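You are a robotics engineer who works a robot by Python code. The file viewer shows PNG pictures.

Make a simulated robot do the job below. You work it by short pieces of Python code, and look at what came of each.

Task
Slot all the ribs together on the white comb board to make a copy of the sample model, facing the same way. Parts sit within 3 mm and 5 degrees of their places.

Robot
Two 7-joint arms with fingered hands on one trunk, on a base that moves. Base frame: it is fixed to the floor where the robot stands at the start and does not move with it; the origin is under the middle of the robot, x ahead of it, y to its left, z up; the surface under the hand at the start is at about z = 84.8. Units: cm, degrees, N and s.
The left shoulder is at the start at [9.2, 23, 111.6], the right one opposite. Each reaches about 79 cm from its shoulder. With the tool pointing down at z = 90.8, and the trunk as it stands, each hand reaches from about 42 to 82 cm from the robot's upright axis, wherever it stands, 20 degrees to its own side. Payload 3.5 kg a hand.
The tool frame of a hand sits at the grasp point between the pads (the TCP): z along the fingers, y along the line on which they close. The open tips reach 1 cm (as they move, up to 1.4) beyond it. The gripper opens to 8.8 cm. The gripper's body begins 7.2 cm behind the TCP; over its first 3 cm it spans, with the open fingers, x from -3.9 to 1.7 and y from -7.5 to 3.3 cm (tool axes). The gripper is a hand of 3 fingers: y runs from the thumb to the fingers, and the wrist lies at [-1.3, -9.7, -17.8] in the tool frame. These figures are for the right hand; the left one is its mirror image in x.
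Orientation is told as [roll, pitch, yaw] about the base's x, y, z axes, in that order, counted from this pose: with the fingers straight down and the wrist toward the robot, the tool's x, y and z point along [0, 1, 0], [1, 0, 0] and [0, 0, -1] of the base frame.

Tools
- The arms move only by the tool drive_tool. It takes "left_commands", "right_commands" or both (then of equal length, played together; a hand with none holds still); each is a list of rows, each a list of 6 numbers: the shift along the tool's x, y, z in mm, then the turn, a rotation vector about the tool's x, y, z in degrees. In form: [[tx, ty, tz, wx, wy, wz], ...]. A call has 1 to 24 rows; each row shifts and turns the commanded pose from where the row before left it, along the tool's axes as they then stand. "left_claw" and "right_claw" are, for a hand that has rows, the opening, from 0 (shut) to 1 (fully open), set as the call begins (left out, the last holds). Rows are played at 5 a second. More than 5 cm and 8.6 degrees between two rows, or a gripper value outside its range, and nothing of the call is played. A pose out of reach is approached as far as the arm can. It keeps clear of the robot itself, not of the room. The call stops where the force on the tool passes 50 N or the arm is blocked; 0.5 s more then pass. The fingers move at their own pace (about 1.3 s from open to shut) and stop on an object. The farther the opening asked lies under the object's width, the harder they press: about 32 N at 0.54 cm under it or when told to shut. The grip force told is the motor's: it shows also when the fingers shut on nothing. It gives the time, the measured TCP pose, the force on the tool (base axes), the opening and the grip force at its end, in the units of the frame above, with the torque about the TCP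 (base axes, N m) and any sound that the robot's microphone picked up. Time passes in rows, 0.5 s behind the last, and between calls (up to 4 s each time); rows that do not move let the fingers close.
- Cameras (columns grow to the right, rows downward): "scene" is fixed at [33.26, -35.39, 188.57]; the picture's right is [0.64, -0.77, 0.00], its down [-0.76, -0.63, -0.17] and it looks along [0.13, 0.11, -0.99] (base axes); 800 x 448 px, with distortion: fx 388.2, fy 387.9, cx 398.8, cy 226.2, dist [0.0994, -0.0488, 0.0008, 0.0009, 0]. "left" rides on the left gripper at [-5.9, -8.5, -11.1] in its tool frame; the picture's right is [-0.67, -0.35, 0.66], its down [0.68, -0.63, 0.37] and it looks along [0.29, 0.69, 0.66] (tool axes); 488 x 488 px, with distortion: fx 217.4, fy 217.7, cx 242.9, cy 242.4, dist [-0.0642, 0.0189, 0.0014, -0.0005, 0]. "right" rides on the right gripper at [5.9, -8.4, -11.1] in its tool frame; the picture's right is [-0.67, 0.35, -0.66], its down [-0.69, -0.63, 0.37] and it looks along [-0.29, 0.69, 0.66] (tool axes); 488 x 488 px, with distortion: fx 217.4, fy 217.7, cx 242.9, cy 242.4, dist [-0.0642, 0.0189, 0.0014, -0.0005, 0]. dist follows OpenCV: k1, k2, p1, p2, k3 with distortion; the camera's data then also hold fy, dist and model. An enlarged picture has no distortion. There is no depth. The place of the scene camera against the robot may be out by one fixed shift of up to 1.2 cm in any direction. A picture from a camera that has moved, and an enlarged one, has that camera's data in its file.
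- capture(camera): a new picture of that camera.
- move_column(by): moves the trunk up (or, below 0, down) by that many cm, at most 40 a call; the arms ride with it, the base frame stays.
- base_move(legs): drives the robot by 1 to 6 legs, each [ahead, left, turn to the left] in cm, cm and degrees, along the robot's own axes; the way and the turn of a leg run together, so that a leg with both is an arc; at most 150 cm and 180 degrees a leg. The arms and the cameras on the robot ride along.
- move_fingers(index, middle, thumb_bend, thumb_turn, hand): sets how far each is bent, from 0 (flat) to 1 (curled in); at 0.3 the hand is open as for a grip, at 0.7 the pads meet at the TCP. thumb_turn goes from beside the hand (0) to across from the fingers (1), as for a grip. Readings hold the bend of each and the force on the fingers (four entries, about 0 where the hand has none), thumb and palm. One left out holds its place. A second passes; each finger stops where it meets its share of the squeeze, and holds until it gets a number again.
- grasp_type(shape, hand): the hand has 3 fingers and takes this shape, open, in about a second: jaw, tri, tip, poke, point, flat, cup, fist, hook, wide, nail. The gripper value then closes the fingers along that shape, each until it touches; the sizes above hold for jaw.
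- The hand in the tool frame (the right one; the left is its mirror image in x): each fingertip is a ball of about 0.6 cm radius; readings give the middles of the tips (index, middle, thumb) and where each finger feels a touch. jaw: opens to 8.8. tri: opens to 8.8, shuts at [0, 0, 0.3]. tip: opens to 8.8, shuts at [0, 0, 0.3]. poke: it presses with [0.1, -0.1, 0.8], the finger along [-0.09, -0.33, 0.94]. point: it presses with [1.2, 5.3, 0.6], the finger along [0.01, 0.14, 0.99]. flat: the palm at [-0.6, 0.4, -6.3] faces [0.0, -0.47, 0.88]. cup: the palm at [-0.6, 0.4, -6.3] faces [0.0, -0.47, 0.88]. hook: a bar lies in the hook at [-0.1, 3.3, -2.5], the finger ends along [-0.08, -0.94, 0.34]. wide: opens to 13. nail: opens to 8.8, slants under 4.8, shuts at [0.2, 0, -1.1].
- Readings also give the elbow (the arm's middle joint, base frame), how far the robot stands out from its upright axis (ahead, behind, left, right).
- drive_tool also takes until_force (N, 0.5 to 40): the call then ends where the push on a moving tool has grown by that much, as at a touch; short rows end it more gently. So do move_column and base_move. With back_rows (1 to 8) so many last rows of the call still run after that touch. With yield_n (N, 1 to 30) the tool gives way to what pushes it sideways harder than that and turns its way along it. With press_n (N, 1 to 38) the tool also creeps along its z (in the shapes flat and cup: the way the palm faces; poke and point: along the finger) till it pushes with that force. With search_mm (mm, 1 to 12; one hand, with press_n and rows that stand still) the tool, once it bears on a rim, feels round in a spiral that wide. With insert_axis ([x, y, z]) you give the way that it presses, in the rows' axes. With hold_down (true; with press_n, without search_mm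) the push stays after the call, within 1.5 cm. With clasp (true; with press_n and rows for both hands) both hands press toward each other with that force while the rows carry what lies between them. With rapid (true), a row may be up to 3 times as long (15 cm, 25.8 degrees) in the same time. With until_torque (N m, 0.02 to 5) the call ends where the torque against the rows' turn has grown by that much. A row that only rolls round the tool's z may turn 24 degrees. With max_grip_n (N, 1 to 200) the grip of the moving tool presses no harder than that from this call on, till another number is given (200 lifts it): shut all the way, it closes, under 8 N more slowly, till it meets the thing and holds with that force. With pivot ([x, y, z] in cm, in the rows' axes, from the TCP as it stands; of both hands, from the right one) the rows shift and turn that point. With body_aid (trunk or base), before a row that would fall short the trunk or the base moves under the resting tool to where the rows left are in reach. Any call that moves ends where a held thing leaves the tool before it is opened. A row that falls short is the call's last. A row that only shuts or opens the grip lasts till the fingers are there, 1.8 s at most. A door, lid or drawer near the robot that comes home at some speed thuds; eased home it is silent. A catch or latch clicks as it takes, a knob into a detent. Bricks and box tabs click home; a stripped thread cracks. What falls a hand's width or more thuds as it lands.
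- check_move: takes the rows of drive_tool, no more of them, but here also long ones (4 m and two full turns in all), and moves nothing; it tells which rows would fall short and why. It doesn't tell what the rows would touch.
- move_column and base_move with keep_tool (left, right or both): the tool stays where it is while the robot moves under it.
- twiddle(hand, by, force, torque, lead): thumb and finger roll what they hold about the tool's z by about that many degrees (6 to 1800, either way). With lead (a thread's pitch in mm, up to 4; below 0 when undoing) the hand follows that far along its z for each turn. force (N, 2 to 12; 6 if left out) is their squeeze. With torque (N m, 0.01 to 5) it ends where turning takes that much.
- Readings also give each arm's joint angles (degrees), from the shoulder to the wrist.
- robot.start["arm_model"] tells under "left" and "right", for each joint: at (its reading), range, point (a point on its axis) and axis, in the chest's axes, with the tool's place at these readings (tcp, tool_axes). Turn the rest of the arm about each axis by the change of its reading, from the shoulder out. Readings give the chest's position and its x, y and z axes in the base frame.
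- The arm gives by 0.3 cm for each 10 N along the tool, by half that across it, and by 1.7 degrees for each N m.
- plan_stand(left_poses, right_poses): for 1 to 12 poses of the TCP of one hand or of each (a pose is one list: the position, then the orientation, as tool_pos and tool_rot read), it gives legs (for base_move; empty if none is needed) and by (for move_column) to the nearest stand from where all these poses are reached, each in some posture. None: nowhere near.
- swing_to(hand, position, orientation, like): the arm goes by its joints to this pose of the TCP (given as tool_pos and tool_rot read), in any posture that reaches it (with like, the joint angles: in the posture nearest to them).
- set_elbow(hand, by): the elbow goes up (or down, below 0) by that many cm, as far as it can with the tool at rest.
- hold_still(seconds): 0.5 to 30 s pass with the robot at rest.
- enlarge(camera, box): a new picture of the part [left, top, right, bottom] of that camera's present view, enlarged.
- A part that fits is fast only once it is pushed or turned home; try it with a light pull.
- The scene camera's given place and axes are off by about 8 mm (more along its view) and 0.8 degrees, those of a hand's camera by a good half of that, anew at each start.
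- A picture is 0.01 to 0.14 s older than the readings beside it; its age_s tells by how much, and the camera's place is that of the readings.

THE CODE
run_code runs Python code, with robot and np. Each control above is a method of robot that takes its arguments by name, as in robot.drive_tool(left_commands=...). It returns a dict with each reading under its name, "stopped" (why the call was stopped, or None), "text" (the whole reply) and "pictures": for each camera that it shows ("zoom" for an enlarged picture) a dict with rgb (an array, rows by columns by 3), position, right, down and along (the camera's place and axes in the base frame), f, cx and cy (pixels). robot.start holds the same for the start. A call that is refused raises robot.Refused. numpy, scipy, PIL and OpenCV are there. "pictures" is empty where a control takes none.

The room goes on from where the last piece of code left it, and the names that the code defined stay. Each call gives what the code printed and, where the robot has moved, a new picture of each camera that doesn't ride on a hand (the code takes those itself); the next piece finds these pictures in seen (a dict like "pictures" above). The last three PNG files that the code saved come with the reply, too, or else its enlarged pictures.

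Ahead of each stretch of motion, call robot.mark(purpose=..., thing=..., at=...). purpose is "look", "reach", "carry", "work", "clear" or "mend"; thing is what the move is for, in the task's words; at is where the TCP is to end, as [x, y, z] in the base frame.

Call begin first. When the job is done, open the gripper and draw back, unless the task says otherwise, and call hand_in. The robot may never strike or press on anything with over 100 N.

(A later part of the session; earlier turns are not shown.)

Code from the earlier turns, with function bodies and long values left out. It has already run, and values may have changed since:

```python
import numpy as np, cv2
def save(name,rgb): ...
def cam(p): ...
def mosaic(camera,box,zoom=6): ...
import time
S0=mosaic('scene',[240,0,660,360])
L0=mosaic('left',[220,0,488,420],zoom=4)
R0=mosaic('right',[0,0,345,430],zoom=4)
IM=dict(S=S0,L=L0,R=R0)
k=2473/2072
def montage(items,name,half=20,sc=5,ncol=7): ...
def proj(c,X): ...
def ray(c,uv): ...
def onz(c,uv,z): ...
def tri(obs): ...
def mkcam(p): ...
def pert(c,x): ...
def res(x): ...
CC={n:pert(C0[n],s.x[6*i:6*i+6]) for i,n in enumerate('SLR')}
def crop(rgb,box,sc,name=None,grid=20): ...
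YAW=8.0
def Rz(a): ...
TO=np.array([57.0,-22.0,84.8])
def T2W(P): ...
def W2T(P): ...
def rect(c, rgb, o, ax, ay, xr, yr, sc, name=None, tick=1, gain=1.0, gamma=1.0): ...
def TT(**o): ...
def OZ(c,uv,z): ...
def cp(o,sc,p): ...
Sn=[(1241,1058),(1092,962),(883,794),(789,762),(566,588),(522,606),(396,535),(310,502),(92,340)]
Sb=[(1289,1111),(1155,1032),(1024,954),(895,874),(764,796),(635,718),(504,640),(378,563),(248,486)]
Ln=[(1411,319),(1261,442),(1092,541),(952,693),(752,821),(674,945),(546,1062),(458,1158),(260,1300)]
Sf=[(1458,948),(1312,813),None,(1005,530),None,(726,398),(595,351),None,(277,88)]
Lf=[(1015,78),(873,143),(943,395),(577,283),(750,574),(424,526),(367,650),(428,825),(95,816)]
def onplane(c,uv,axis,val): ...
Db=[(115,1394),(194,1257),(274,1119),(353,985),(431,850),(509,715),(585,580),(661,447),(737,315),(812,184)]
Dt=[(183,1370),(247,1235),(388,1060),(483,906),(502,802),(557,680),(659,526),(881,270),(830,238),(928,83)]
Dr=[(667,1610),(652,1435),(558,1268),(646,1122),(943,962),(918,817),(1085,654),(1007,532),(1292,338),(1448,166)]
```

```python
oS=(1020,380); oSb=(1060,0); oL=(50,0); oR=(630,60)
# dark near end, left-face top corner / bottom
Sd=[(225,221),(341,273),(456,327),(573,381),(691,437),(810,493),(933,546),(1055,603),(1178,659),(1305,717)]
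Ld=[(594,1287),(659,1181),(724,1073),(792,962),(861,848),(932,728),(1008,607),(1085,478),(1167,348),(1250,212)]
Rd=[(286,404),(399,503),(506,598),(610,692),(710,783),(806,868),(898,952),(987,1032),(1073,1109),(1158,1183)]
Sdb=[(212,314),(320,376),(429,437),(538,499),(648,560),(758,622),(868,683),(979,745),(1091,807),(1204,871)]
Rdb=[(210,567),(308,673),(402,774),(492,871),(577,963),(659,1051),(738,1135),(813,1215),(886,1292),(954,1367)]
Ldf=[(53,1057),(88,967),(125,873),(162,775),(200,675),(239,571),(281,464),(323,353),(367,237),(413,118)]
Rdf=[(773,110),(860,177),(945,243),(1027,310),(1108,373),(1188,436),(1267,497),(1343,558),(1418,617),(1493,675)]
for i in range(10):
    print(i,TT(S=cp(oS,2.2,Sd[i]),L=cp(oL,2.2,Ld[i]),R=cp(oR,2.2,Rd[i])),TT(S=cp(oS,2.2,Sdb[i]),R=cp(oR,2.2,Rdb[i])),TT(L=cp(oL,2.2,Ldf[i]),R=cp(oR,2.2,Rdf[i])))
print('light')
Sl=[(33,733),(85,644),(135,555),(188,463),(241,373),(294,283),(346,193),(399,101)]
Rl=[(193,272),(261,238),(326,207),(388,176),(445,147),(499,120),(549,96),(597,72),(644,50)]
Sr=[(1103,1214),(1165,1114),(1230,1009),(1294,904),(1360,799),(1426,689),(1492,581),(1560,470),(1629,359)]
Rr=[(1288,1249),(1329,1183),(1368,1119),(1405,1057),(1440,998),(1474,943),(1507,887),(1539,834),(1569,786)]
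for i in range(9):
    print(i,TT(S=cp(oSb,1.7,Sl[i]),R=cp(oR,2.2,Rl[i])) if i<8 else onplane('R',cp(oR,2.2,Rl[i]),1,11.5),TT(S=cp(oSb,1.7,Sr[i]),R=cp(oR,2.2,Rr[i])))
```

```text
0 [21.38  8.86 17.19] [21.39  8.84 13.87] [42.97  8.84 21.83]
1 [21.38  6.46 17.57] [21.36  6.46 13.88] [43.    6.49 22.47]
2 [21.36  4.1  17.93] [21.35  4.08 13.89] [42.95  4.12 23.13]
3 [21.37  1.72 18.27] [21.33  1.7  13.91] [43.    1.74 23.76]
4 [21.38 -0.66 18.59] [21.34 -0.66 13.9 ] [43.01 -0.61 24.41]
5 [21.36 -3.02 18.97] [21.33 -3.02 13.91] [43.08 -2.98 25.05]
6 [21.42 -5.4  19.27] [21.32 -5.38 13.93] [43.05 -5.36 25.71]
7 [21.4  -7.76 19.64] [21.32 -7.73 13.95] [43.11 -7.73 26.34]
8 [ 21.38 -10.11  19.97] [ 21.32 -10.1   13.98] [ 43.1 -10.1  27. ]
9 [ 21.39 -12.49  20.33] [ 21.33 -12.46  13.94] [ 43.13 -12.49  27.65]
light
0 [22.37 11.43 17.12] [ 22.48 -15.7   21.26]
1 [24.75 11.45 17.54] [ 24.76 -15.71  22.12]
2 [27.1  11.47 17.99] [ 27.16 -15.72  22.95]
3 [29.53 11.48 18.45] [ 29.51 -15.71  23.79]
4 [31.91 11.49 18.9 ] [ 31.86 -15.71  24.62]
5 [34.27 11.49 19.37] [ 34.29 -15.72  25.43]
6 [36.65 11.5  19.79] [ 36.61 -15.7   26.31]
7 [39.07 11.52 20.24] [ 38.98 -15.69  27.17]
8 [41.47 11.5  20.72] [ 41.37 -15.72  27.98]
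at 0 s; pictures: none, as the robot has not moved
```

```python
lib=r'''
import numpy as np, cv2
from scipy.ndimage import map_coordinates
from scipy.spatial.transform import Rotation as Rot
def H(R=None,t=(0,0,0)):
    M=np.eye(4)
    if R is not None: M[:3,:3]=R
    M[:3,3]=t; return M
def ap(M,P): return np.asarray(P,float)@M[:3,:3].T+M[:3,3]
def inv(M): return H(M[:3,:3].T,-M[:3,:3].T@M[:3,3])
def D6(x): return H(Rot.from_rotvec(np.radians(x[3:6])).as_matrix(),x[:3])
def toD6(M): return np.r_[M[:3,3],np.degrees(Rot.from_matrix(M[:3,:3]).as_rotvec())]
def hsurf(G,a,b):
    # a along board u (-1..1), b along board -v (-1..1)
    s,t=(a+1)/2,(b+1)/2
    base=G['h00']*(1-s)*(1-t)+G['h01']*(1-s)*t+G['h10']*s*(1-t)+G['h11']*s*t
    return base+(1-a*a)*(1-b*b)*(G['bump']+G['ba']*a+G['bb']*b+G['baa']*a*a+G['bbb']*b*b)
def htop(G,kind,i,x):
    if kind=='L': return hsurf(G,(i-4)*G['p']/G['Ld'],x/G['Ll'])+G['dhl']
    return hsurf(G,x/G['Ld'],(i-4.5)*G['p']/G['Ll'])
def prof(G,kind,i):
    # rib frame: x to the tall end, z up from the foot, y across
    p=G['p']; w=G['ws']/2; c=G['ch']; h=lambda x:htop(G,kind,i,x)
    if kind=='L':
        L=G['Ll']; P=[(-L,0),(L,0),(L,h(L))]
        for j in range(9,-1,-1):
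            x=(j-4.5)*p; m=h(x)/2+G['sl']
            P+=[(x+w+c,h(x+w+c)),(x+w,h(x+w)-G['chz']),(x+w,m),(x-w,m),(x-w,h(x-w)-G['chz']),(x-w-c,h(x-w-c))]
        P+=[(-L,h(-L))]
    else:
        L=G['Ld']; P=[(-L,0)]
        for j in range(9):
            x=(j-4)*p; m=h(x)/2+G['sd']
            P+=[(x-w-c,0),(x-w,G['chz']),(x-w,m),(x+w,m),(x+w,G['chz']),(x+w+c,0)]
        P+=[(L,0)]+[(x,h(x)) for x in np.linspace(L,-L,19)]
    return np.array(P)
def extrude(P,y0,y1):
    n=len(P); V=np.zeros((2*n,3)); V[:n,0]=V[n:,0]=P[:,0]; V[:n,2]=V[n:,2]=P[:,1]; V[:n,1]=y0; V[n:,1]=y1
    return V
def boxp(x0,x1,z0,z1): return np.array([(x0,z0),(x1,z0),(x1,z1),(x0,z1)],float)
def toothp(x0,x1,z0,z1,c,cz): return np.array([(x0,z0),(x1,z0),(x1,z1-cz),(x1-c,z1),(x0+c,z1),(x0,z1-cz)],float)
def ribV(G,kind,i): return extrude(prof(G,kind,i),-G['t']/2,G['t']/2)
def boardV(G):
    # board frame: origin on the board's top, x=u, y=v
    p=G['p']; w=G['wc']/2; U=4.5*p+p/2-w+G['dU']; out={}
    out['plate']=extrude(boxp(-U,U,-G['bt'],0),-G['Vo'],G['Vo'])
    for s,nm in((1,'l'),(-1,'r')):
        out['rail'+nm]=extrude(boxp(-U,U,0,G['rh']),*sorted((s*G['Vr'],s*G['Vo'])))
        for j in range(10):
            x=(j-4.5)*p; out['t%s%d'%(nm,j)]=extrude(toothp(x-p/2+w,x+p/2-w,0,G['th'],G['tc'],G['tcz']),*sorted((s*G['Vi'],s*G['Vt'])))
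    return out
def topo(V):
    n=len(V)//2
    F=[list(range(n)),list(range(2*n-1,n-1,-1))]+[[i,n+i,n+(i+1)%n,(i+1)%n] for i in range(n)]
    E=[]
    for i in range(n):
        j=(i+1)%n; E+=[(i,j),(n+i,n+j)]
        a=V[i]-V[i-1 if i else n-1]; b=V[j]-V[i]
        if a@b<np.cos(np.radians(25))*np.linalg.norm(a)*np.linalg.norm(b): E.append((i,n+i))
    return F,np.array(E)
class Cam:
    # T: camera->table; pinhole
    def __init__(s,T,f,cx,cy,rgb=None,mask=None): s.T=T; s.f=f; s.cx=cx; s.cy=cy; s.rgb=rgb; s.mask=mask; s._g=None
    def q(s,P,T=None): return ap(inv(s.T if T is None else T),P)
    def proj(s,P,T=None):
        q=s.q(P,T); return np.stack([s.f*q[...,0]/q[...,2]+s.cx,s.f*q[...,1]/q[...,2]+s.cy],-1)
    def ray(s,uv):
        uv=np.asarray(uv,float); d=np.stack([(uv[...,0]-s.cx)/s.f,(uv[...,1]-s.cy)/s.f,np.ones(uv.shape[:-1])],-1)@s.T[:3,:3].T
        return d/np.linalg.norm(d,axis=-1,keepdims=True)
    def g(s):
        if s._g is None: s._g=cv2.GaussianBlur(np.sqrt(s.rgb.astype(np.float32)+8)*16,(0,0),0.9)
        return s._g
def zbuf(c,solids):
    h,w=c.rgb.shape[:2]; iz=np.zeros((h,w),np.float32); ids=np.full((h,w),-1,np.int32); fid=0
    for name,V in solids.items():
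        q=c.q(V); F,_=topo(V)
        if q[:,2].min()<1.0: continue
        uv=np.stack([c.f*q[:,0]/q[:,2]+c.cx,c.f*q[:,1]/q[:,2]+c.cy],-1)
        if uv[:,0].max()<0 or uv[:,1].max()<0 or uv[:,0].min()>w or uv[:,1].min()>h: continue
        last=None
        for f in F:
            Q=q[f]; n=np.cross(Q,np.roll(Q,-1,0)).sum(0); nn=np.linalg.norm(n)
            if nn<1e-9: continue
            n/=nn; d=n@Q[0]
            if last is None or n@last<0.95: fid+=1
            last=n
            if d>=-1e-6: continue
            U=uv[f]; x0,y0=np.maximum(np.floor(U.min(0)).astype(int),0); x1,y1=np.minimum(np.ceil(U.max(0)).astype(int)+1,(w,h))
            if x1<=x0 or y1<=y0: continue
            m=np.zeros((y1-y0,x1-x0),np.uint8); cv2.fillPoly(m,[np.round((U-(x0,y0))*16).astype(np.int32)],1,shift=4)
            z=((n[0]*(np.arange(x0,x1)-c.cx)/c.f)[None]+(n[1]*(np.arange(y0,y1)-c.cy)/c.f)[:,None]+n[2])/d
            z=np.clip(z,1/Q[:,2].max(),1/Q[:,2].min())
            sub=iz[y0:y1,x0:x1]; k=(m>0)&(z>sub); sub[k]=z[k]; ids[y0:y1,x0:x1][k]=fid
    return iz,ids
def samples(c,solids,use=None,step=7,clear=4):
    iz,ids=zbuf(c,solids); h,w=iz.shape; out={}
    for name,V in solids.items():
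        if use is not None and not use(name): continue
        q=c.q(V)
        if q[:,2].min()<1: continue
        _,E=topo(V); uv=c.proj(V); ln=np.linalg.norm(uv[E[:,0]]-uv[E[:,1]],axis=1); A=[];Fr=[]
        for e,l in zip(E,ln):
            if l<7: continue
            n=min(max(1,int((l-6)/step)),80); t=(3+(np.arange(n)+.5)*(l-6)/n)/l
            z0,z1=q[e[0],2],q[e[1],2]; Fr+=list(t*z0/(t*z0+(1-t)*z1)); A+=[e]*n
        if not A: continue
        A=np.array(A); Fr=np.array(Fr); P=V[A[:,0]]*(1-Fr[:,None])+V[A[:,1]]*Fr[:,None]
        p=c.proj(P); d=uv[A[:,1]]-uv[A[:,0]]; d/=np.linalg.norm(d,axis=1,keepdims=True); N=np.stack([-d[:,1],d[:,0]],1)
        ok=(p[:,0]>14)&(p[:,1]>14)&(p[:,0]<w-15)&(p[:,1]<h-15)
        A,Fr,P,p,N=A[ok],Fr[ok],P[ok],p[ok],N[ok]; z=c.q(P)[:,2]
        at=lambda M,o:M[np.round(p[:,1]+o*N[:,1]).astype(int),np.round(p[:,0]+o*N[:,0]).astype(int)]
        zs=np.stack([1/np.maximum(at(iz,o),1e-6) for o in(-1.6,0,1.6)])
        ok=(zs.max(0)>z-0.08)&(np.abs(zs-z).min(0)<0.25+3*z/c.f)&(zs.min(0)>z-0.4-8*z/c.f)
        ok&=(at(ids,-1.8)!=at(ids,1.8))&(at(ids,-1.8)==at(ids,-clear))&(at(ids,1.8)==at(ids,clear))
        if c.mask is not None: ok&=at(c.mask,0)==0
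        if ok.any(): out[name]=dict(A=A[ok],Fr=Fr[ok],p=p[ok],N=N[ok])
    return out
def search(c,S,rng=5,thr=2.0):
    g=c.g(); o=np.arange(-rng-1,rng+1.01,0.5)
    for name,s in S.items():
        p,N=s['p'],s['N']; Tn=np.stack([N[:,1],-N[:,0]],1); v=0
        for k in(-2,0,2):
            X=(p[:,None]+o[None,:,None]*N[:,None]+k*Tn[:,None]).astype(np.float32)
            v=v+cv2.remap(g,X[...,0],X[...,1],cv2.INTER_LINEAR)/3
        gr=np.linalg.norm(v[:,2:]-v[:,:-2],axis=2)/np.sqrt(3); oo=o[1:-1]
        pk=(gr[:,1:-1]>=gr[:,2:])&(gr[:,1:-1]>gr[:,:-2])
        sc=np.where(pk,np.sqrt(gr[:,1:-1])*np.exp(-0.5*(oo[1:-1]/(0.8*rng))**2),0); j=sc.argmax(1)+1; r=np.arange(len(p))
        a,b,cc=gr[r,j-1],gr[r,j],gr[r,j+1]; off=oo[j]+0.5*np.clip(0.5*(a-cc)/np.minimum(a-2*b+cc,-1e-6),-1,1)
        s['off']=off; s['m']=p+off[:,None]*N; s['w']=np.where((sc.max(1)>0)&(b>thr),np.minimum(1,b/(3*thr)),0)
    return S
def resid(c,S,solids,T=None):
    r=[]
    for name,s in S.items():
        V=solids[name]; P=V[s['A'][:,0]]*(1-s['Fr'][:,None])+V[s['A'][:,1]]*s['Fr'][:,None]
        r.append(((c.proj(P,T)-s['m'])*s['N']).sum(1)*s['w'])
    return np.concatenate(r) if r else np.zeros(0)
def overlay(c,S,sc=1,box=None,found=False):
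    h,w=c.rgb.shape[:2]; x0,y0,x1,y1=box or (0,0,w,h)
    im=cv2.warpAffine(c.rgb,np.array([[sc,0,-sc*x0],[0,sc,-sc*y0]],float),(int((x1-x0)*sc),int((y1-y0)*sc)),flags=cv2.INTER_CUBIC if sc>=1 else cv2.INTER_AREA)
    for s in S.values():
        for i,p in enumerate(s['p']):
            col=(0,255,0)
            if 'off' in s: col=(0,120,255) if s['w'][i]==0 else ((0,255,0) if abs(s['off'][i])<1.5 else (255,0,0))
            cv2.circle(im,tuple(np.round((p-(x0,y0))*sc*8).astype(int).tolist()),9,col,-1,cv2.LINE_AA,3)
    return im
def gn(fun,x,prior,it=3,scale=0.8,eps=1e-3):
    # robust Gauss-Newton; fun(x)->pixel residuals, prior(x)->whitened residuals
    x=np.array(x,float); r=fun(x); q=prior(x); J=np.zeros((len(r),len(x))); Q=np.zeros((len(q),len(x)))
    for i in range(len(x)):
        y=x.copy(); y[i]+=eps; J[:,i]=(fun(y)-r)/eps; Q[:,i]=(prior(y)-q)/eps
    dx=np.zeros(len(x))
    for k in range(10):
        e=r+J@dx; w=1/(1+(e/scale)**2)/4.0
        A=J.T@(J*w[:,None])+Q.T@Q+1e-6*np.eye(len(x)); dx=-np.linalg.solve(A,J.T@(w*r)+Q.T@q)
    return x+dx,np.linalg.inv(A),r+J@dx
'''
open('lib.py','w').write(lib); exec(lib)
G=dict(p=2.37,t=0.6,Ll=13.62,Ld=10.81,ws=0.68,ch=0.2,chz=0.25,sl=0,sd=0,dhl=0.0,h00=2.9,h01=6.87,h10=7.05,h11=14.5,bump=1.5,ba=0,bb=0,baa=0,bbb=0,
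       wc=0.66,dU=0.0,bt=1.0,Vo=14.36,Vr=13.74,Vi=12.45,Vt=13.74,rh=1.15,th=1.75,tc=0.2,tcz=0.25)
LR=[(1,0),(3,0),(2,1),(7,0),(4,1),(6,0),(5,0),(0,0),(8,0)]      # rack slot -> (place, reversed)
DR=[(8,0),(3,0),(1,1),(2,1),(5,0),(0,0),(4,0),(7,1),(6,0),(9,0)]
PO={'board':H(None,(-4.27,-2.1,1.0)),'sample':H(None,(32.22,-2.1,13.9))}
for r,(i,rev) in enumerate(LR): PO['L%d'%i]=H(Rz(180*rev),(-0.33,18.53+2.37*r,0.6))
for r,(i,rev) in enumerate(DR): PO['D%d'%i]=H(Rz(90 if rev else -90),(-10.93+2.365*r,-32.16,0.6))
def goal(G,n):
    i=int(n[1:]); return H(Rz(-90),((i-4)*G['p'],0,0)) if n[0]=='L' else H(None,(0,-(i-4.5)*G['p'],0))
RIBS=['L%d'%i for i in range(9)]+['D%d'%i for i in range(10)]
RK=dict(lu0=-14.31,lu1=13.65,lv0=16.98,lv1=39.05,du0=-12.5,du1=11.87,dv0=-43.35,dv1=-20.96,rz=0.6)
def build(G,PO,RK,sample=True):
    S={}; B=boardV(G); RV={n:ribV(G,n[0],int(n[1:])) for n in RIBS}
    for n,V in B.items(): S['b_'+n]=ap(PO['board'],V)
    for n in RIBS: S[n]=ap(PO[n],RV[n])
    S['rackL']=extrude(boxp(RK['lu0'],RK['lu1'],0,RK['rz']),RK['lv0'],RK['lv1'])
    S['rackD']=extrude(boxp(RK['du0'],RK['du1'],0,RK['rz']),RK['dv0'],RK['dv1'])
    if sample:
        for n,V in B.items(): S['s_'+n]=ap(PO['sample'],V)
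        for n in RIBS: S['s_'+n]=ap(PO['sample']@goal(G,n),RV[n])
        U=4.5*G['p']+G['p']/2-G['wc']/2+G['dU']
        S['s_box']=ap(PO['sample'],extrude(boxp(-U,U,-PO['sample'][2,3],-G['bt']),-G['Vo'],G['Vo']))
    return S
TW=H(Rz(YAW),TO)   # table->base
def fromold(c,rgb): return Cam(inv(TW)@H(c['R'].T,c['C']),c['f'],c['cx'],c['cy'],rgb)
CM={n:fromold(CC[n],IM[n]['rgb']) for n in 'SLR'}
def polymask(c,polys):
    m=np.zeros(c.rgb.shape[:2],np.uint8)
    for p in polys: cv2.fillPoly(m,[np.array(p,np.int32)],1)
    m|=cv2.dilate((c.rgb.max(2)==0).astype(np.uint8),np.ones((15,15),np.uint8)); return m
CM['S'].mask=polymask(CM['S'],[np.array([(840,1300),(930,1170),(980,1135),(1070,1135),(1060,1200),(1020,1290),(990,1450),(800,1500)])*k,np.array([(0,340),(230,335),(290,440),(270,470),(170,450),(110,640),(0,700)])*k])
CM['L'].mask=polymask(CM['L'],[[(0,890),(110,950),(80,1170),(240,1280),(345,1420),(320,1500),(130,1440),(0,1350)]])
CM['R'].mask=polymask(CM['R'],[[(1025,1010),(1150,930),(1350,880),(1473,880),(1473,1380),(1200,1490),(1000,1590),(830,1640),(780,1600),(790,1510),(880,1410),(1030,1350),(1090,1250),(1200,1140),(1080,1120)]])
t0=time.time(); SO=build(G,PO,RK); SM={n:search(c,samples(c,SO)) for n,c in CM.items()}; print(time.time()-t0)
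save('a.png',overlay(CM['S'],SM['S'],0.8,(60,0,2200,1950))); save('b.png',overlay(CM['L'],SM['L'])); save('c.png',overlay(CM['R'],SM['R']))
```

```text
5.3056488037109375
at 0 s; pictures: a.png, b.png, c.png
```

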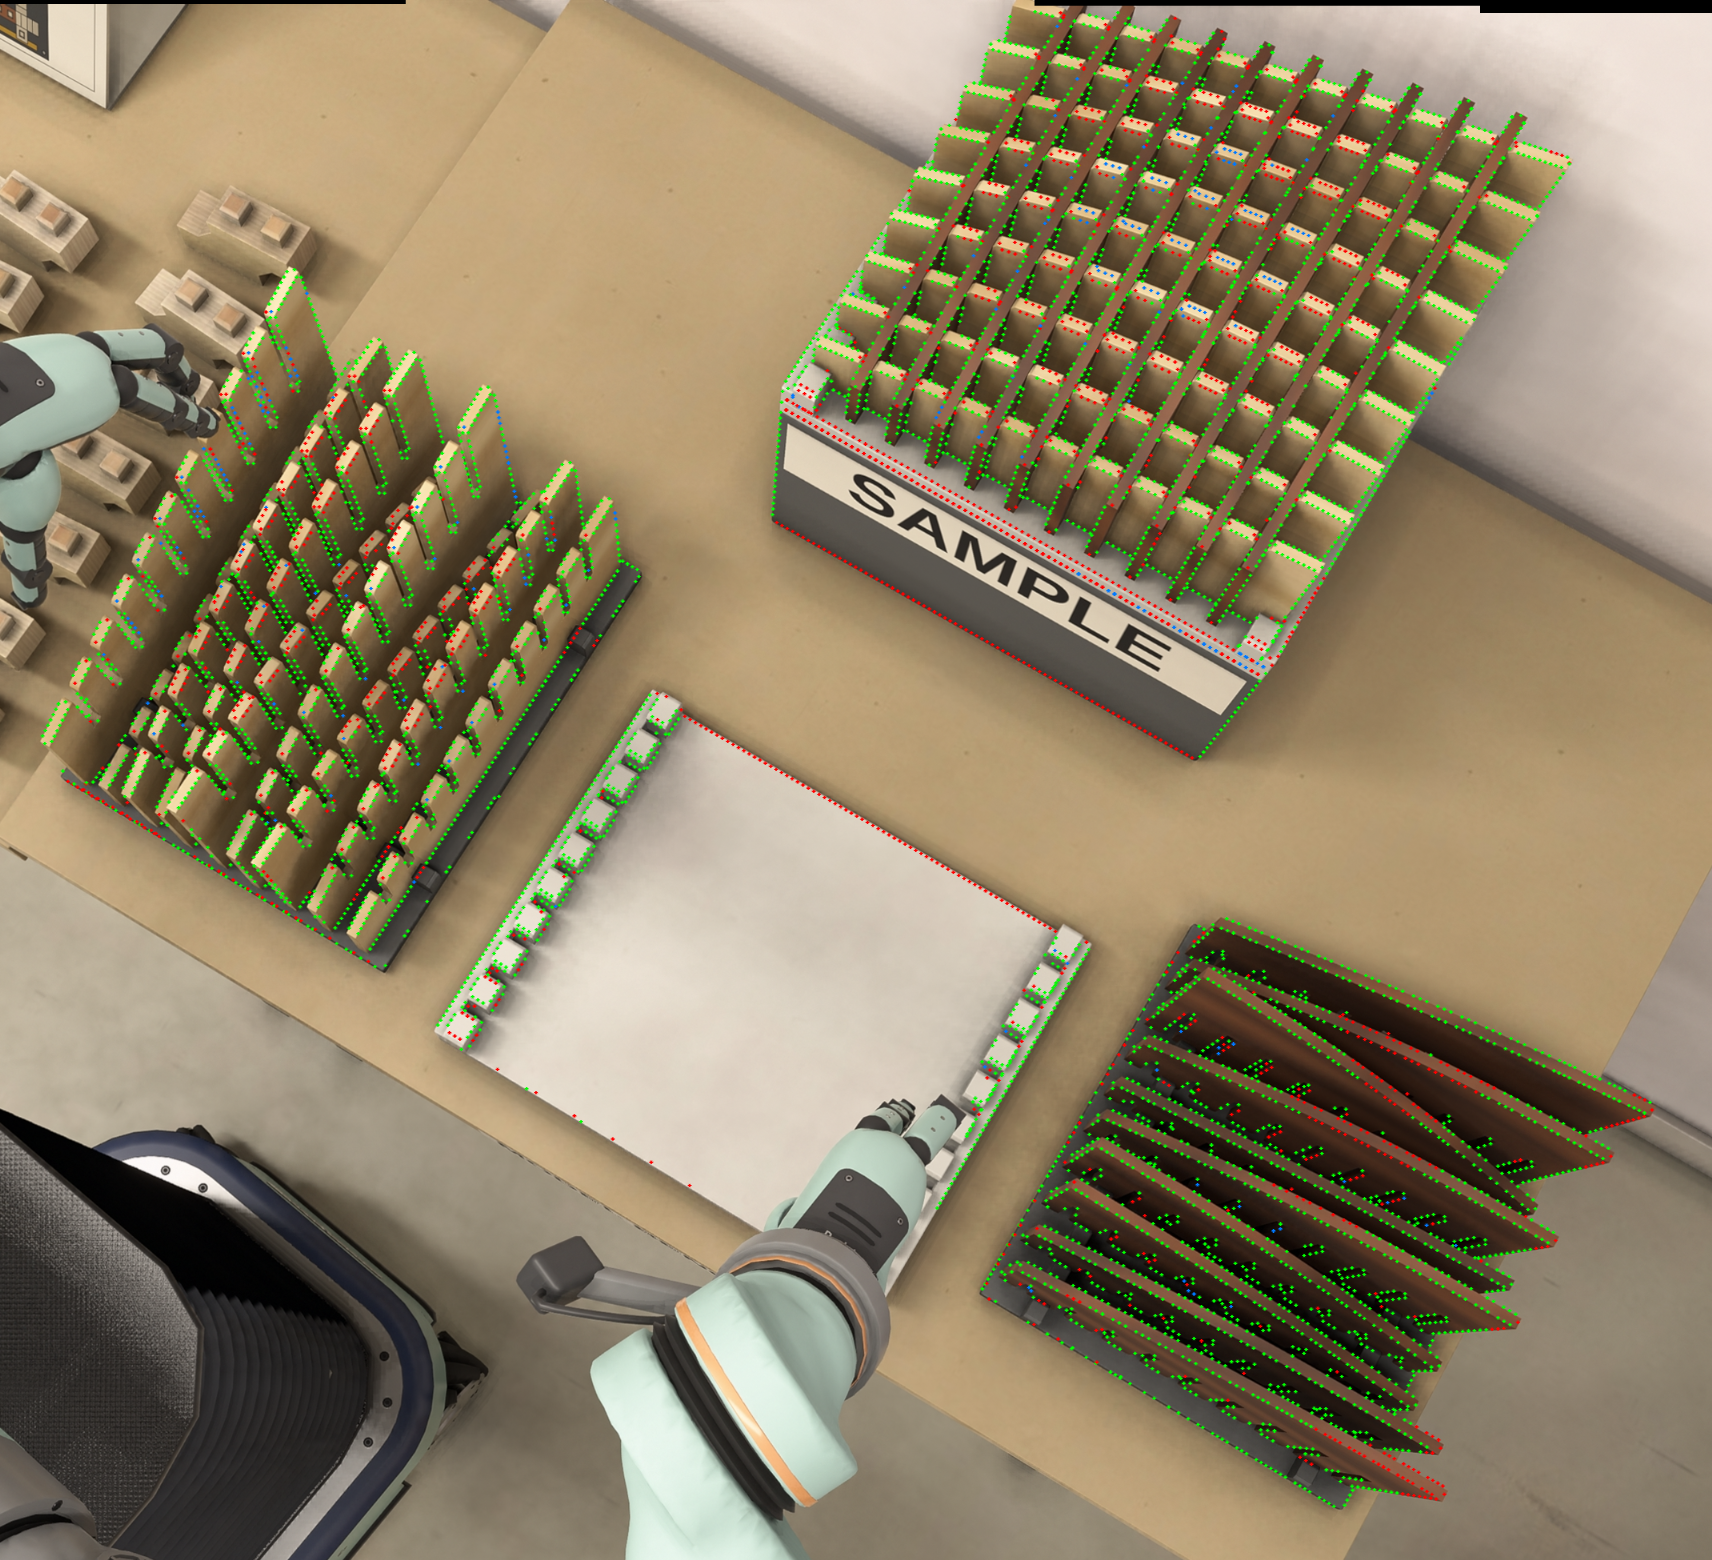

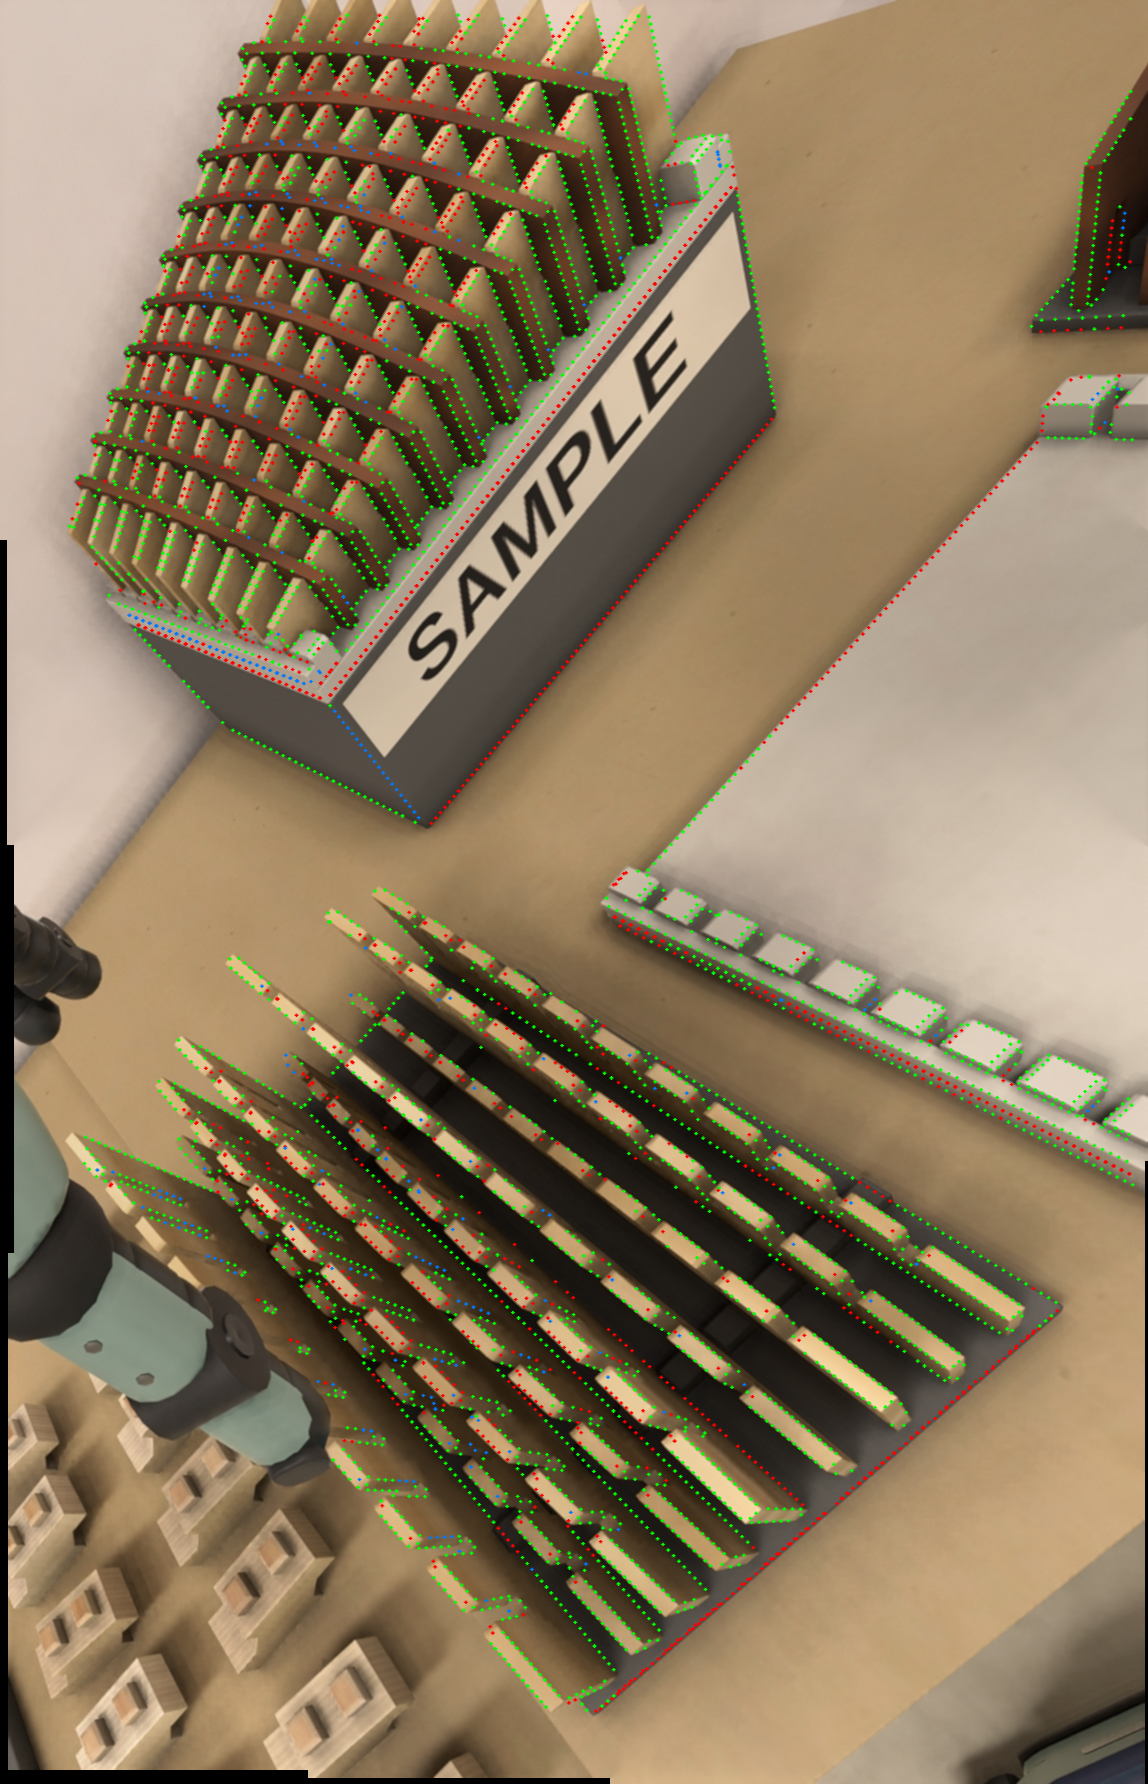

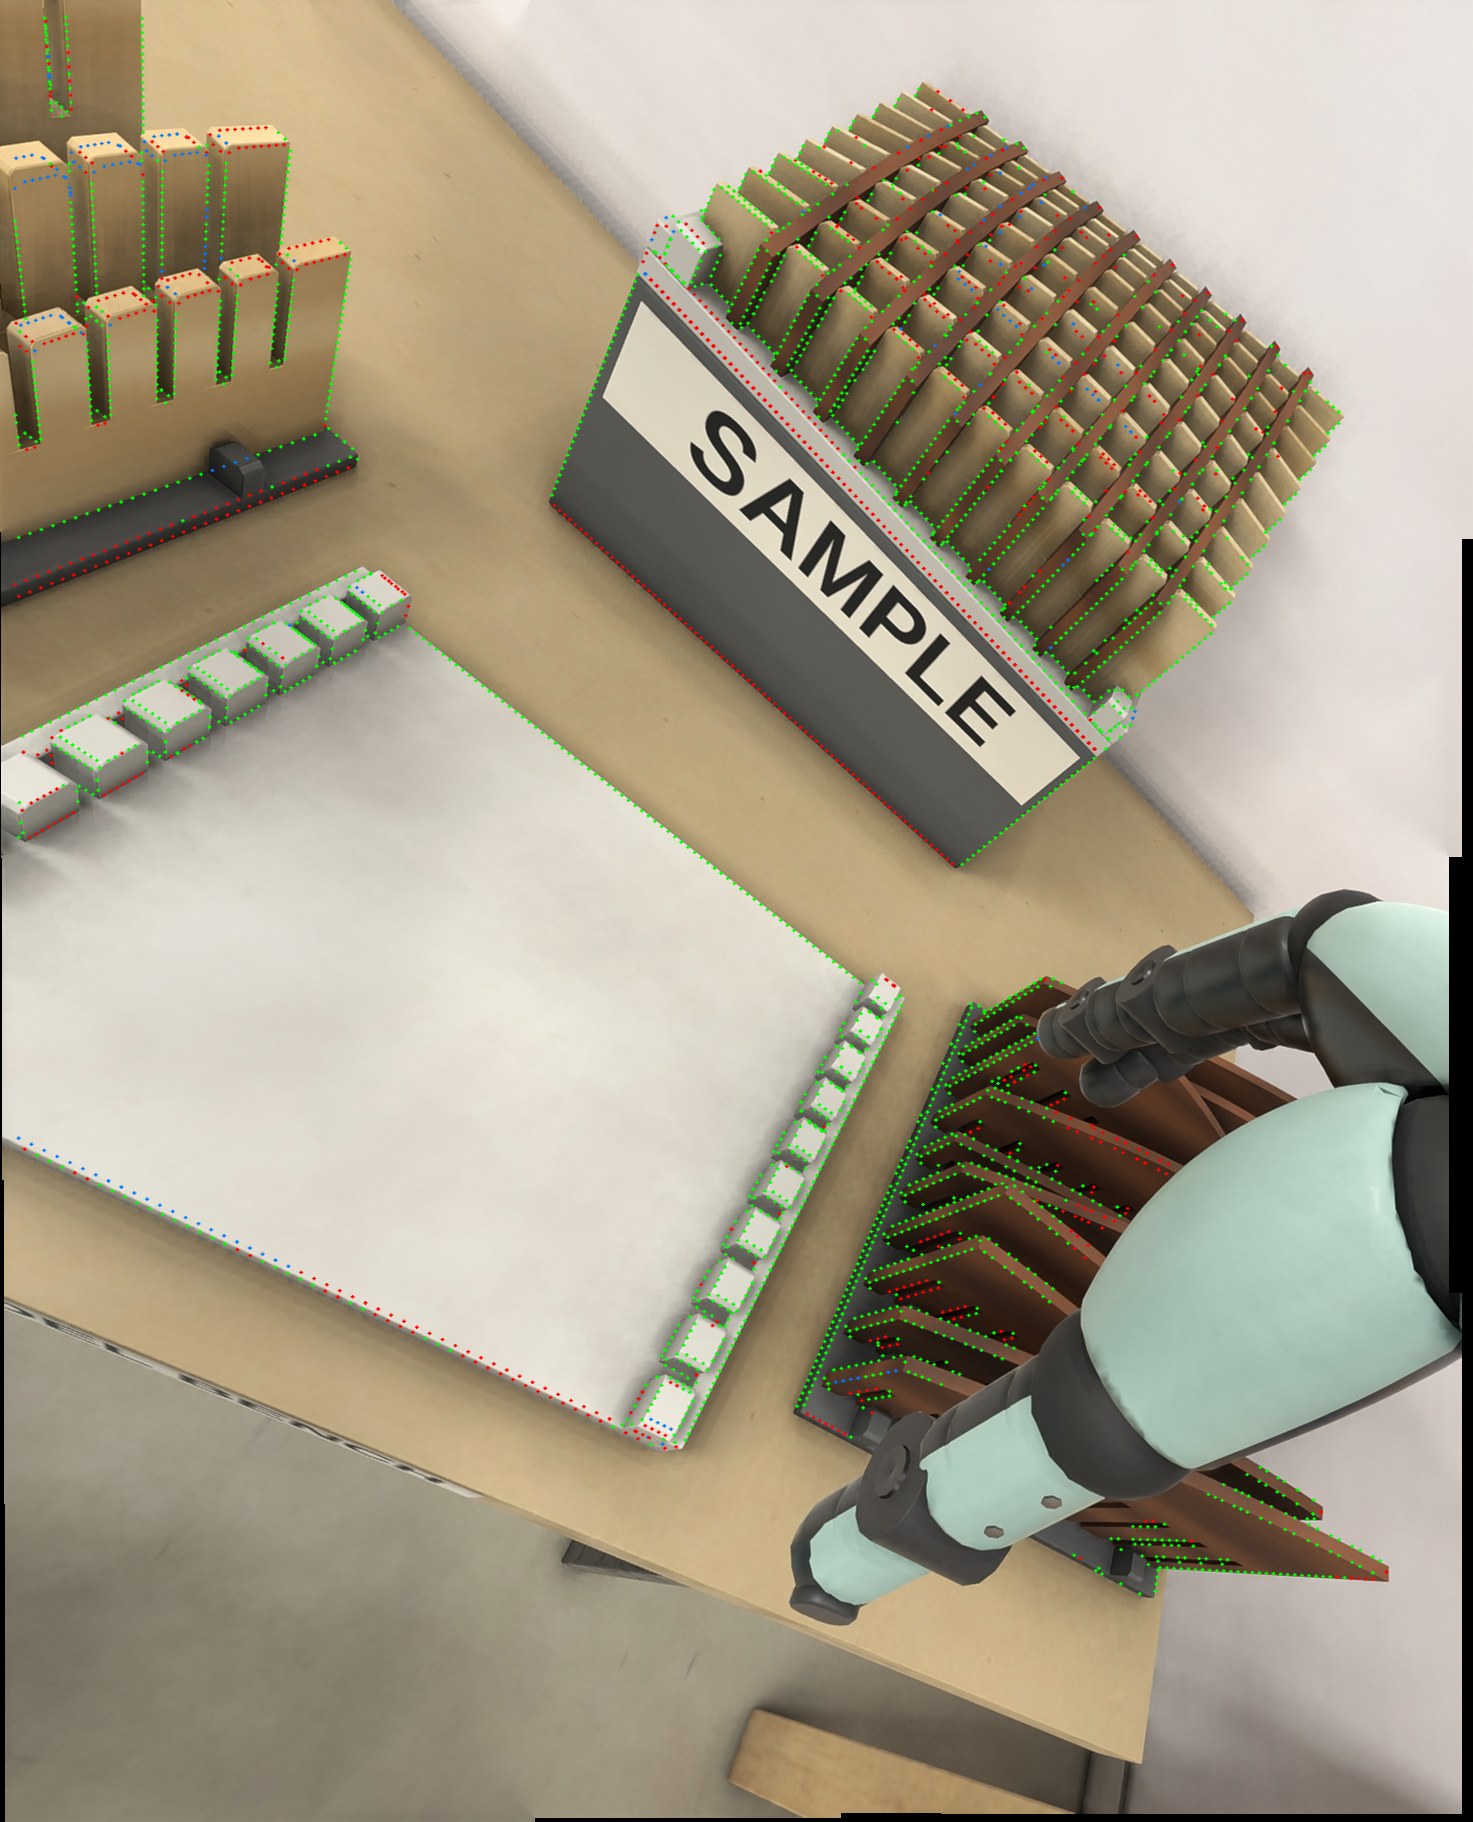

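```python
lib=lib.replace("out['t%s%d'%(nm,j)]=extrude(toothp(x-p/2+w,x+p/2-w,","out['t%s%d'%(nm,j)]=extrude(toothp(-U if j==0 else x-p/2+w,U if j==9 else x+p/2-w,")
lib=lib.replace("p=G['p']; w=G['ws']/2; c=G['ch']","p=G['p']; w=G['ws' if kind=='L' else 'wd']/2; c=G['ch']")
open('lib.py','w').write(lib); _Cam=Cam; exec(lib)
G.update(bump=1.9,dU=0.08,wd=0.7)
def jointfit(G,PO,RK,CM,gk,rk,pk,camfree,rng=5,verbose=True,sample=True,extra=None):
    # pk: name->sigma(6) of pose change in own frame; camfree: name->sigma(6)
    SO=build(G,PO,RK,sample); SM={n:search(c,samples(c,SO),rng) for n,c in CM.items()}
    pl=list(pk); cl=list(camfree); n1=len(gk); n2=n1+len(rk); n3=n2+6*len(pl)
    def unpack(x):
        g=dict(G); r=dict(RK); po=dict(PO); T={n:c.T for n,c in CM.items()}
        for i,kk in enumerate(gk): g[kk]+=x[i]
        for i,kk in enumerate(rk): r[kk]+=x[n1+i]
        for i,kk in enumerate(pl): po[kk]=PO[kk]@D6(x[n2+6*i:n2+6*i+6])
        for i,kk in enumerate(cl): T[kk]=CM[kk].T@D6(x[n3+6*i:n3+6*i+6])
        return g,po,r,T
    def fun(x):
        g,po,r,T=unpack(x); so=build(g,po,r,sample)
        return np.concatenate([resid(c,SM[n],so,T[n]) for n,c in CM.items()])
    sg=np.r_[[0.1]*n2,np.ravel([pk[kk] for kk in pl]),np.ravel([camfree[kk] for kk in cl])]
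    def prior(x):
        q=[x/sg]
        if extra: q.append(extra(*unpack(x)))
        return np.concatenate(q)
    x,cov,r=gn(fun,np.zeros(len(sg)),prior)
    g,po,rr,T=unpack(x)
    if verbose: print('n',len(r),'med',np.median(np.abs(r)),'max step',np.abs(x).max())
    return g,po,rr,T,SM
def upright(g,po,r,T):
    q=[]
    for n in RIBS:
        M=po[n]; q+=[(M[2,3]-r['rz'])/0.003,M[2,0]/0.0003,M[2,1]/0.01]
    for n in('board','sample'): q+=[po[n][2,0]/1e-4,po[n][2,1]/1e-4]
    b=po['board']; q+=[(b[0,3]+4.27)/1e-3,(b[1,3]+2.1)/1e-3,(b[2,3]-1.0)/1e-3,b[0,1]/1e-5,(g['p']-2.37)/1e-4]
    return np.array(q)
gk=[kk for kk in G if kk!='Vt']+['Vt']
for it in range(4):
    t0=time.time()
    G,PO,RK,T,SM=jointfit(G,PO,RK,CM,gk,list(RK),{n:[.1,.1,.1,.5,.5,.5] for n in PO},{n:[.3,.3,.3,.3,.3,.3] for n in CM},rng=5 if it<2 else 3,extra=upright)
    for n in CM: CM[n].T=T[n]
    print(time.time()-t0)
print({kk:round(v,3) for kk,v in G.items()}); print({kk:round(v,3) for kk,v in RK.items()})
def eul(M): return np.r_[M[:3,3],Rot.from_matrix(M[:3,:3]).as_euler('xyz',degrees=True)]
for n in PO: print(n,eul(PO[n]))
```

```text
n 17509 med 0.19028047732429143 max step 0.376238595184539
10.192335844039917
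n 17345 med 0.17795701232057526 max step 0.0746301222933817
11.558752059936523
n 17306 med 0.16670247631052756 max step 0.01676791029598783
11.876658201217651
n 17295 med 0.1662271073852304 max step 0.016481201505333342
11.347593307495117
{'p': np.float64(2.37), 't': np.float64(0.608), 'Ll': np.float64(13.624), 'Ld': np.float64(10.852), 'ws': np.float64(0.65), 'ch': np.float64(0.118), 'chz': np.float64(0.156), 'sl': np.float64(-0.024), 'sd': np.float64(0.022), 'dhl': np.float64(-0.005), 'h00': np.float64(2.952), 'h01': np.float64(6.892), 'h10': np.float64(7.084), 'h11': np.float64(14.58), 'bump': np.float64(1.976), 'ba': np.float64(0.009), 'bb': np.float64(-0.006), 'baa': np.float64(-0.423), 'bbb': np.float64(-0.404), 'wc': np.float64(0.657), 'dU': np.float64(0.112), 'bt': np.float64(1.161), 'Vo': np.float64(14.403), 'Vr': np.float64(13.732), 'Vi': np.float64(12.442), 'Vt': np.float64(13.725), 'rh': np.float64(1.195), 'th': np.float64(1.804), 'tc': np.float64(0.17), 'tcz': np.float64(0.208), 'wd': np.float64(0.647)}
{'lu0': np.float64(-14.358), 'lu1': np.float64(13.641), 'lv0': np.float64(16.94), 'lv1': np.float64(39.022), 'du0': np.float64(-12.575), 'du1': np.float64(11.872), 'dv0': np.float64(-43.445), 'dv1': np.float64(-20.937), 'rz': np.float64(0.671)}
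board [-4.27 -2.1   1.    0.   -0.   -0.  ]
sample [32.26 -2.1  13.91 -0.   -0.    0.01]
L1 [-0.33 18.54  0.67  0.04 -0.    0.03]
L3 [-0.33 20.9   0.67  0.01 -0.    0.03]
L2 [ -0.33  23.28   0.67  -0.12  -0.   179.99]
L7 [-0.33 25.64  0.67 -0.02 -0.    0.03]
L4 [ -0.32  28.08   0.67  -0.37   0.   179.97]
L6 [-0.33 30.41  0.67  0.14 -0.    0.07]
L5 [-0.33 32.77  0.67  0.11 -0.    0.06]
L0 [-0.32 35.12  0.67 -0.01 -0.    0.03]
L8 [-0.32 37.5   0.67  0.05 -0.    0.05]
D8 [-10.98 -32.22   0.67   0.04   0.   -89.99]
D3 [ -8.6  -32.22   0.67   0.08   0.   -89.99]
D1 [ -6.23 -32.22   0.67  -0.04   0.    90.  ]
D2 [ -3.86 -32.23   0.67  -0.05   0.    90.01]
D5 [ -1.49 -32.23   0.67   0.05  -0.   -89.97]
D0 [  0.88 -32.22   0.67   0.09  -0.   -89.95]
D4 [  3.25 -32.22   0.67   0.06  -0.   -89.98]
D7 [  5.61 -32.21   0.67  -0.03   0.    90.02]
D6 [  7.98 -32.21   0.67   0.02   0.   -89.98]
D9 [ 10.36 -32.22   0.67   0.09   0.   -89.92]
at 0 s; pictures: none, as the robot has not moved
```

```python
SO=build(G,PO,RK); SM={n:search(c,samples(c,SO),4) for n,c in CM.items()}
for n in RIBS:
    print(n,[ (c,len(SM[c][n]['off']),round(float(np.mean(np.abs(SM[c][n]['off'])<1)),2)) for c in 'SLR' if n in SM[c]])
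save('a.png',overlay(CM['S'],SM['S'],1.7,(1270,1130,2150,1900)))
# tool poses
R_DOWN=np.array([[0,1,0],[1,0,0],[0,0,-1]],float).T
def pose_from(pos,rot): return H(Rot.from_euler('xyz',rot,degrees=True).as_matrix()@R_DOWN,pos)
def rpy(M): return Rot.from_matrix(M[:3,:3]@R_DOWN.T).as_euler('xyz',degrees=True)
def rowto(A,B):
    d=toD6(inv(A)@B); d[:3]*=10; return [float(v) for v in d]
st=robot.start
cur={h:pose_from(st[h+'_tool_pos'],st[h+'_tool_rot']) for h in('left','right')}
def chk(h,poses):
    rows=[]; A=cur[h]
    for B in poses: rows.append(rowto(A,B)); A=B
    r=robot.check_move(**{h+'_commands':rows}); print(r['text']); return r
def tp(u,v,z,yaw): return pose_from(T2W((u,v,z)),(0,0,YAW+yaw))
r=chk('right',[tp(0,10,28,45),tp(0,37.5,25,90),tp(0,37.5,10,90),tp(0,37.5,27,90),tp(5.2,-2.1,25,0),tp(5.2,-2.1,10,0),tp(0,18,20,90),tp(0,18,5,90),tp(-13.7,-2.1,20,0),tp(-13.7,-2.1,5,0)])
print(r.keys())
r=chk('right',[tp(5.6,-32,25,0),tp(5.6,-32,10,0),tp(5.6,-32,28,0),tp(-4.3,-8,28,-90),tp(-4.3,-8,10,-90),tp(-4.3,6.2,8,-90)])
```

```text
L0 [('S', 69, 0.96), ('L', 197, 0.92)]
L1 [('S', 283, 0.93), ('L', 277, 0.72), ('R', 287, 0.95)]
L2 [('S', 195, 0.94), ('L', 130, 0.95)]
L3 [('S', 259, 0.91), ('L', 203, 0.85), ('R', 213, 0.96)]
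L4 [('S', 204, 0.92), ('L', 219, 0.88)]
L5 [('S', 235, 0.96), ('L', 293, 0.95)]
L6 [('S', 254, 0.97), ('L', 323, 0.88)]
L7 [('S', 290, 0.98), ('L', 182, 0.92), ('R', 59, 0.81)]
L8 [('S', 337, 0.87), ('L', 288, 0.84)]
D0 [('S', 121, 0.98), ('R', 33, 1.0)]
D1 [('S', 169, 0.97), ('R', 76, 0.89)]
D2 [('S', 172, 0.98), ('R', 63, 0.98)]
D3 [('S', 177, 0.95), ('R', 64, 0.98)]
D4 [('S', 211, 0.92), ('R', 75, 0.92)]
D5 [('S', 191, 0.97), ('R', 47, 1.0)]
D6 [('S', 144, 0.97), ('R', 22, 0.95)]
D7 [('S', 171, 0.95), ('R', 43, 0.81)]
D8 [('S', 229, 0.97), ('R', 148, 0.97)]
D9 [('S', 150, 0.98), ('L', 83, 0.94), ('R', 26, 1.0)]
right hand would fall short: row 2, 3, 4 (row 2: the arm would meet the other arm; short by 1.6 cm and 3.0 degrees; another posture of the arm reaches the last pose; with body_aid the robot looks for a place from which the rows are in reach)
right fingertips at the last pose, as now bent (base frame): [[48.2, -24.7, 89.7], [48.5, -26.1, 89.6], [38.5, -26.6, 89.8]]
dict_keys(['stopped', 'text', 'right hand would fall short', 'right fingertips at the last pose, as now bent (base frame)', 'pictures'])
right hand would fall short: row 1, 3 (row 1: the arm is stretched; short by 1.2 cm and 0.0 degrees; another posture of the arm reaches the last pose; with body_aid the robot looks for a place from which the rows are in reach)
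right fingertips at the last pose, as now bent (base frame): [[52.8, -21.2, 92.7], [51.4, -21.5, 92.6], [50.9, -11.5, 92.8]]
at 0 s; pictures: scene, a.png
```

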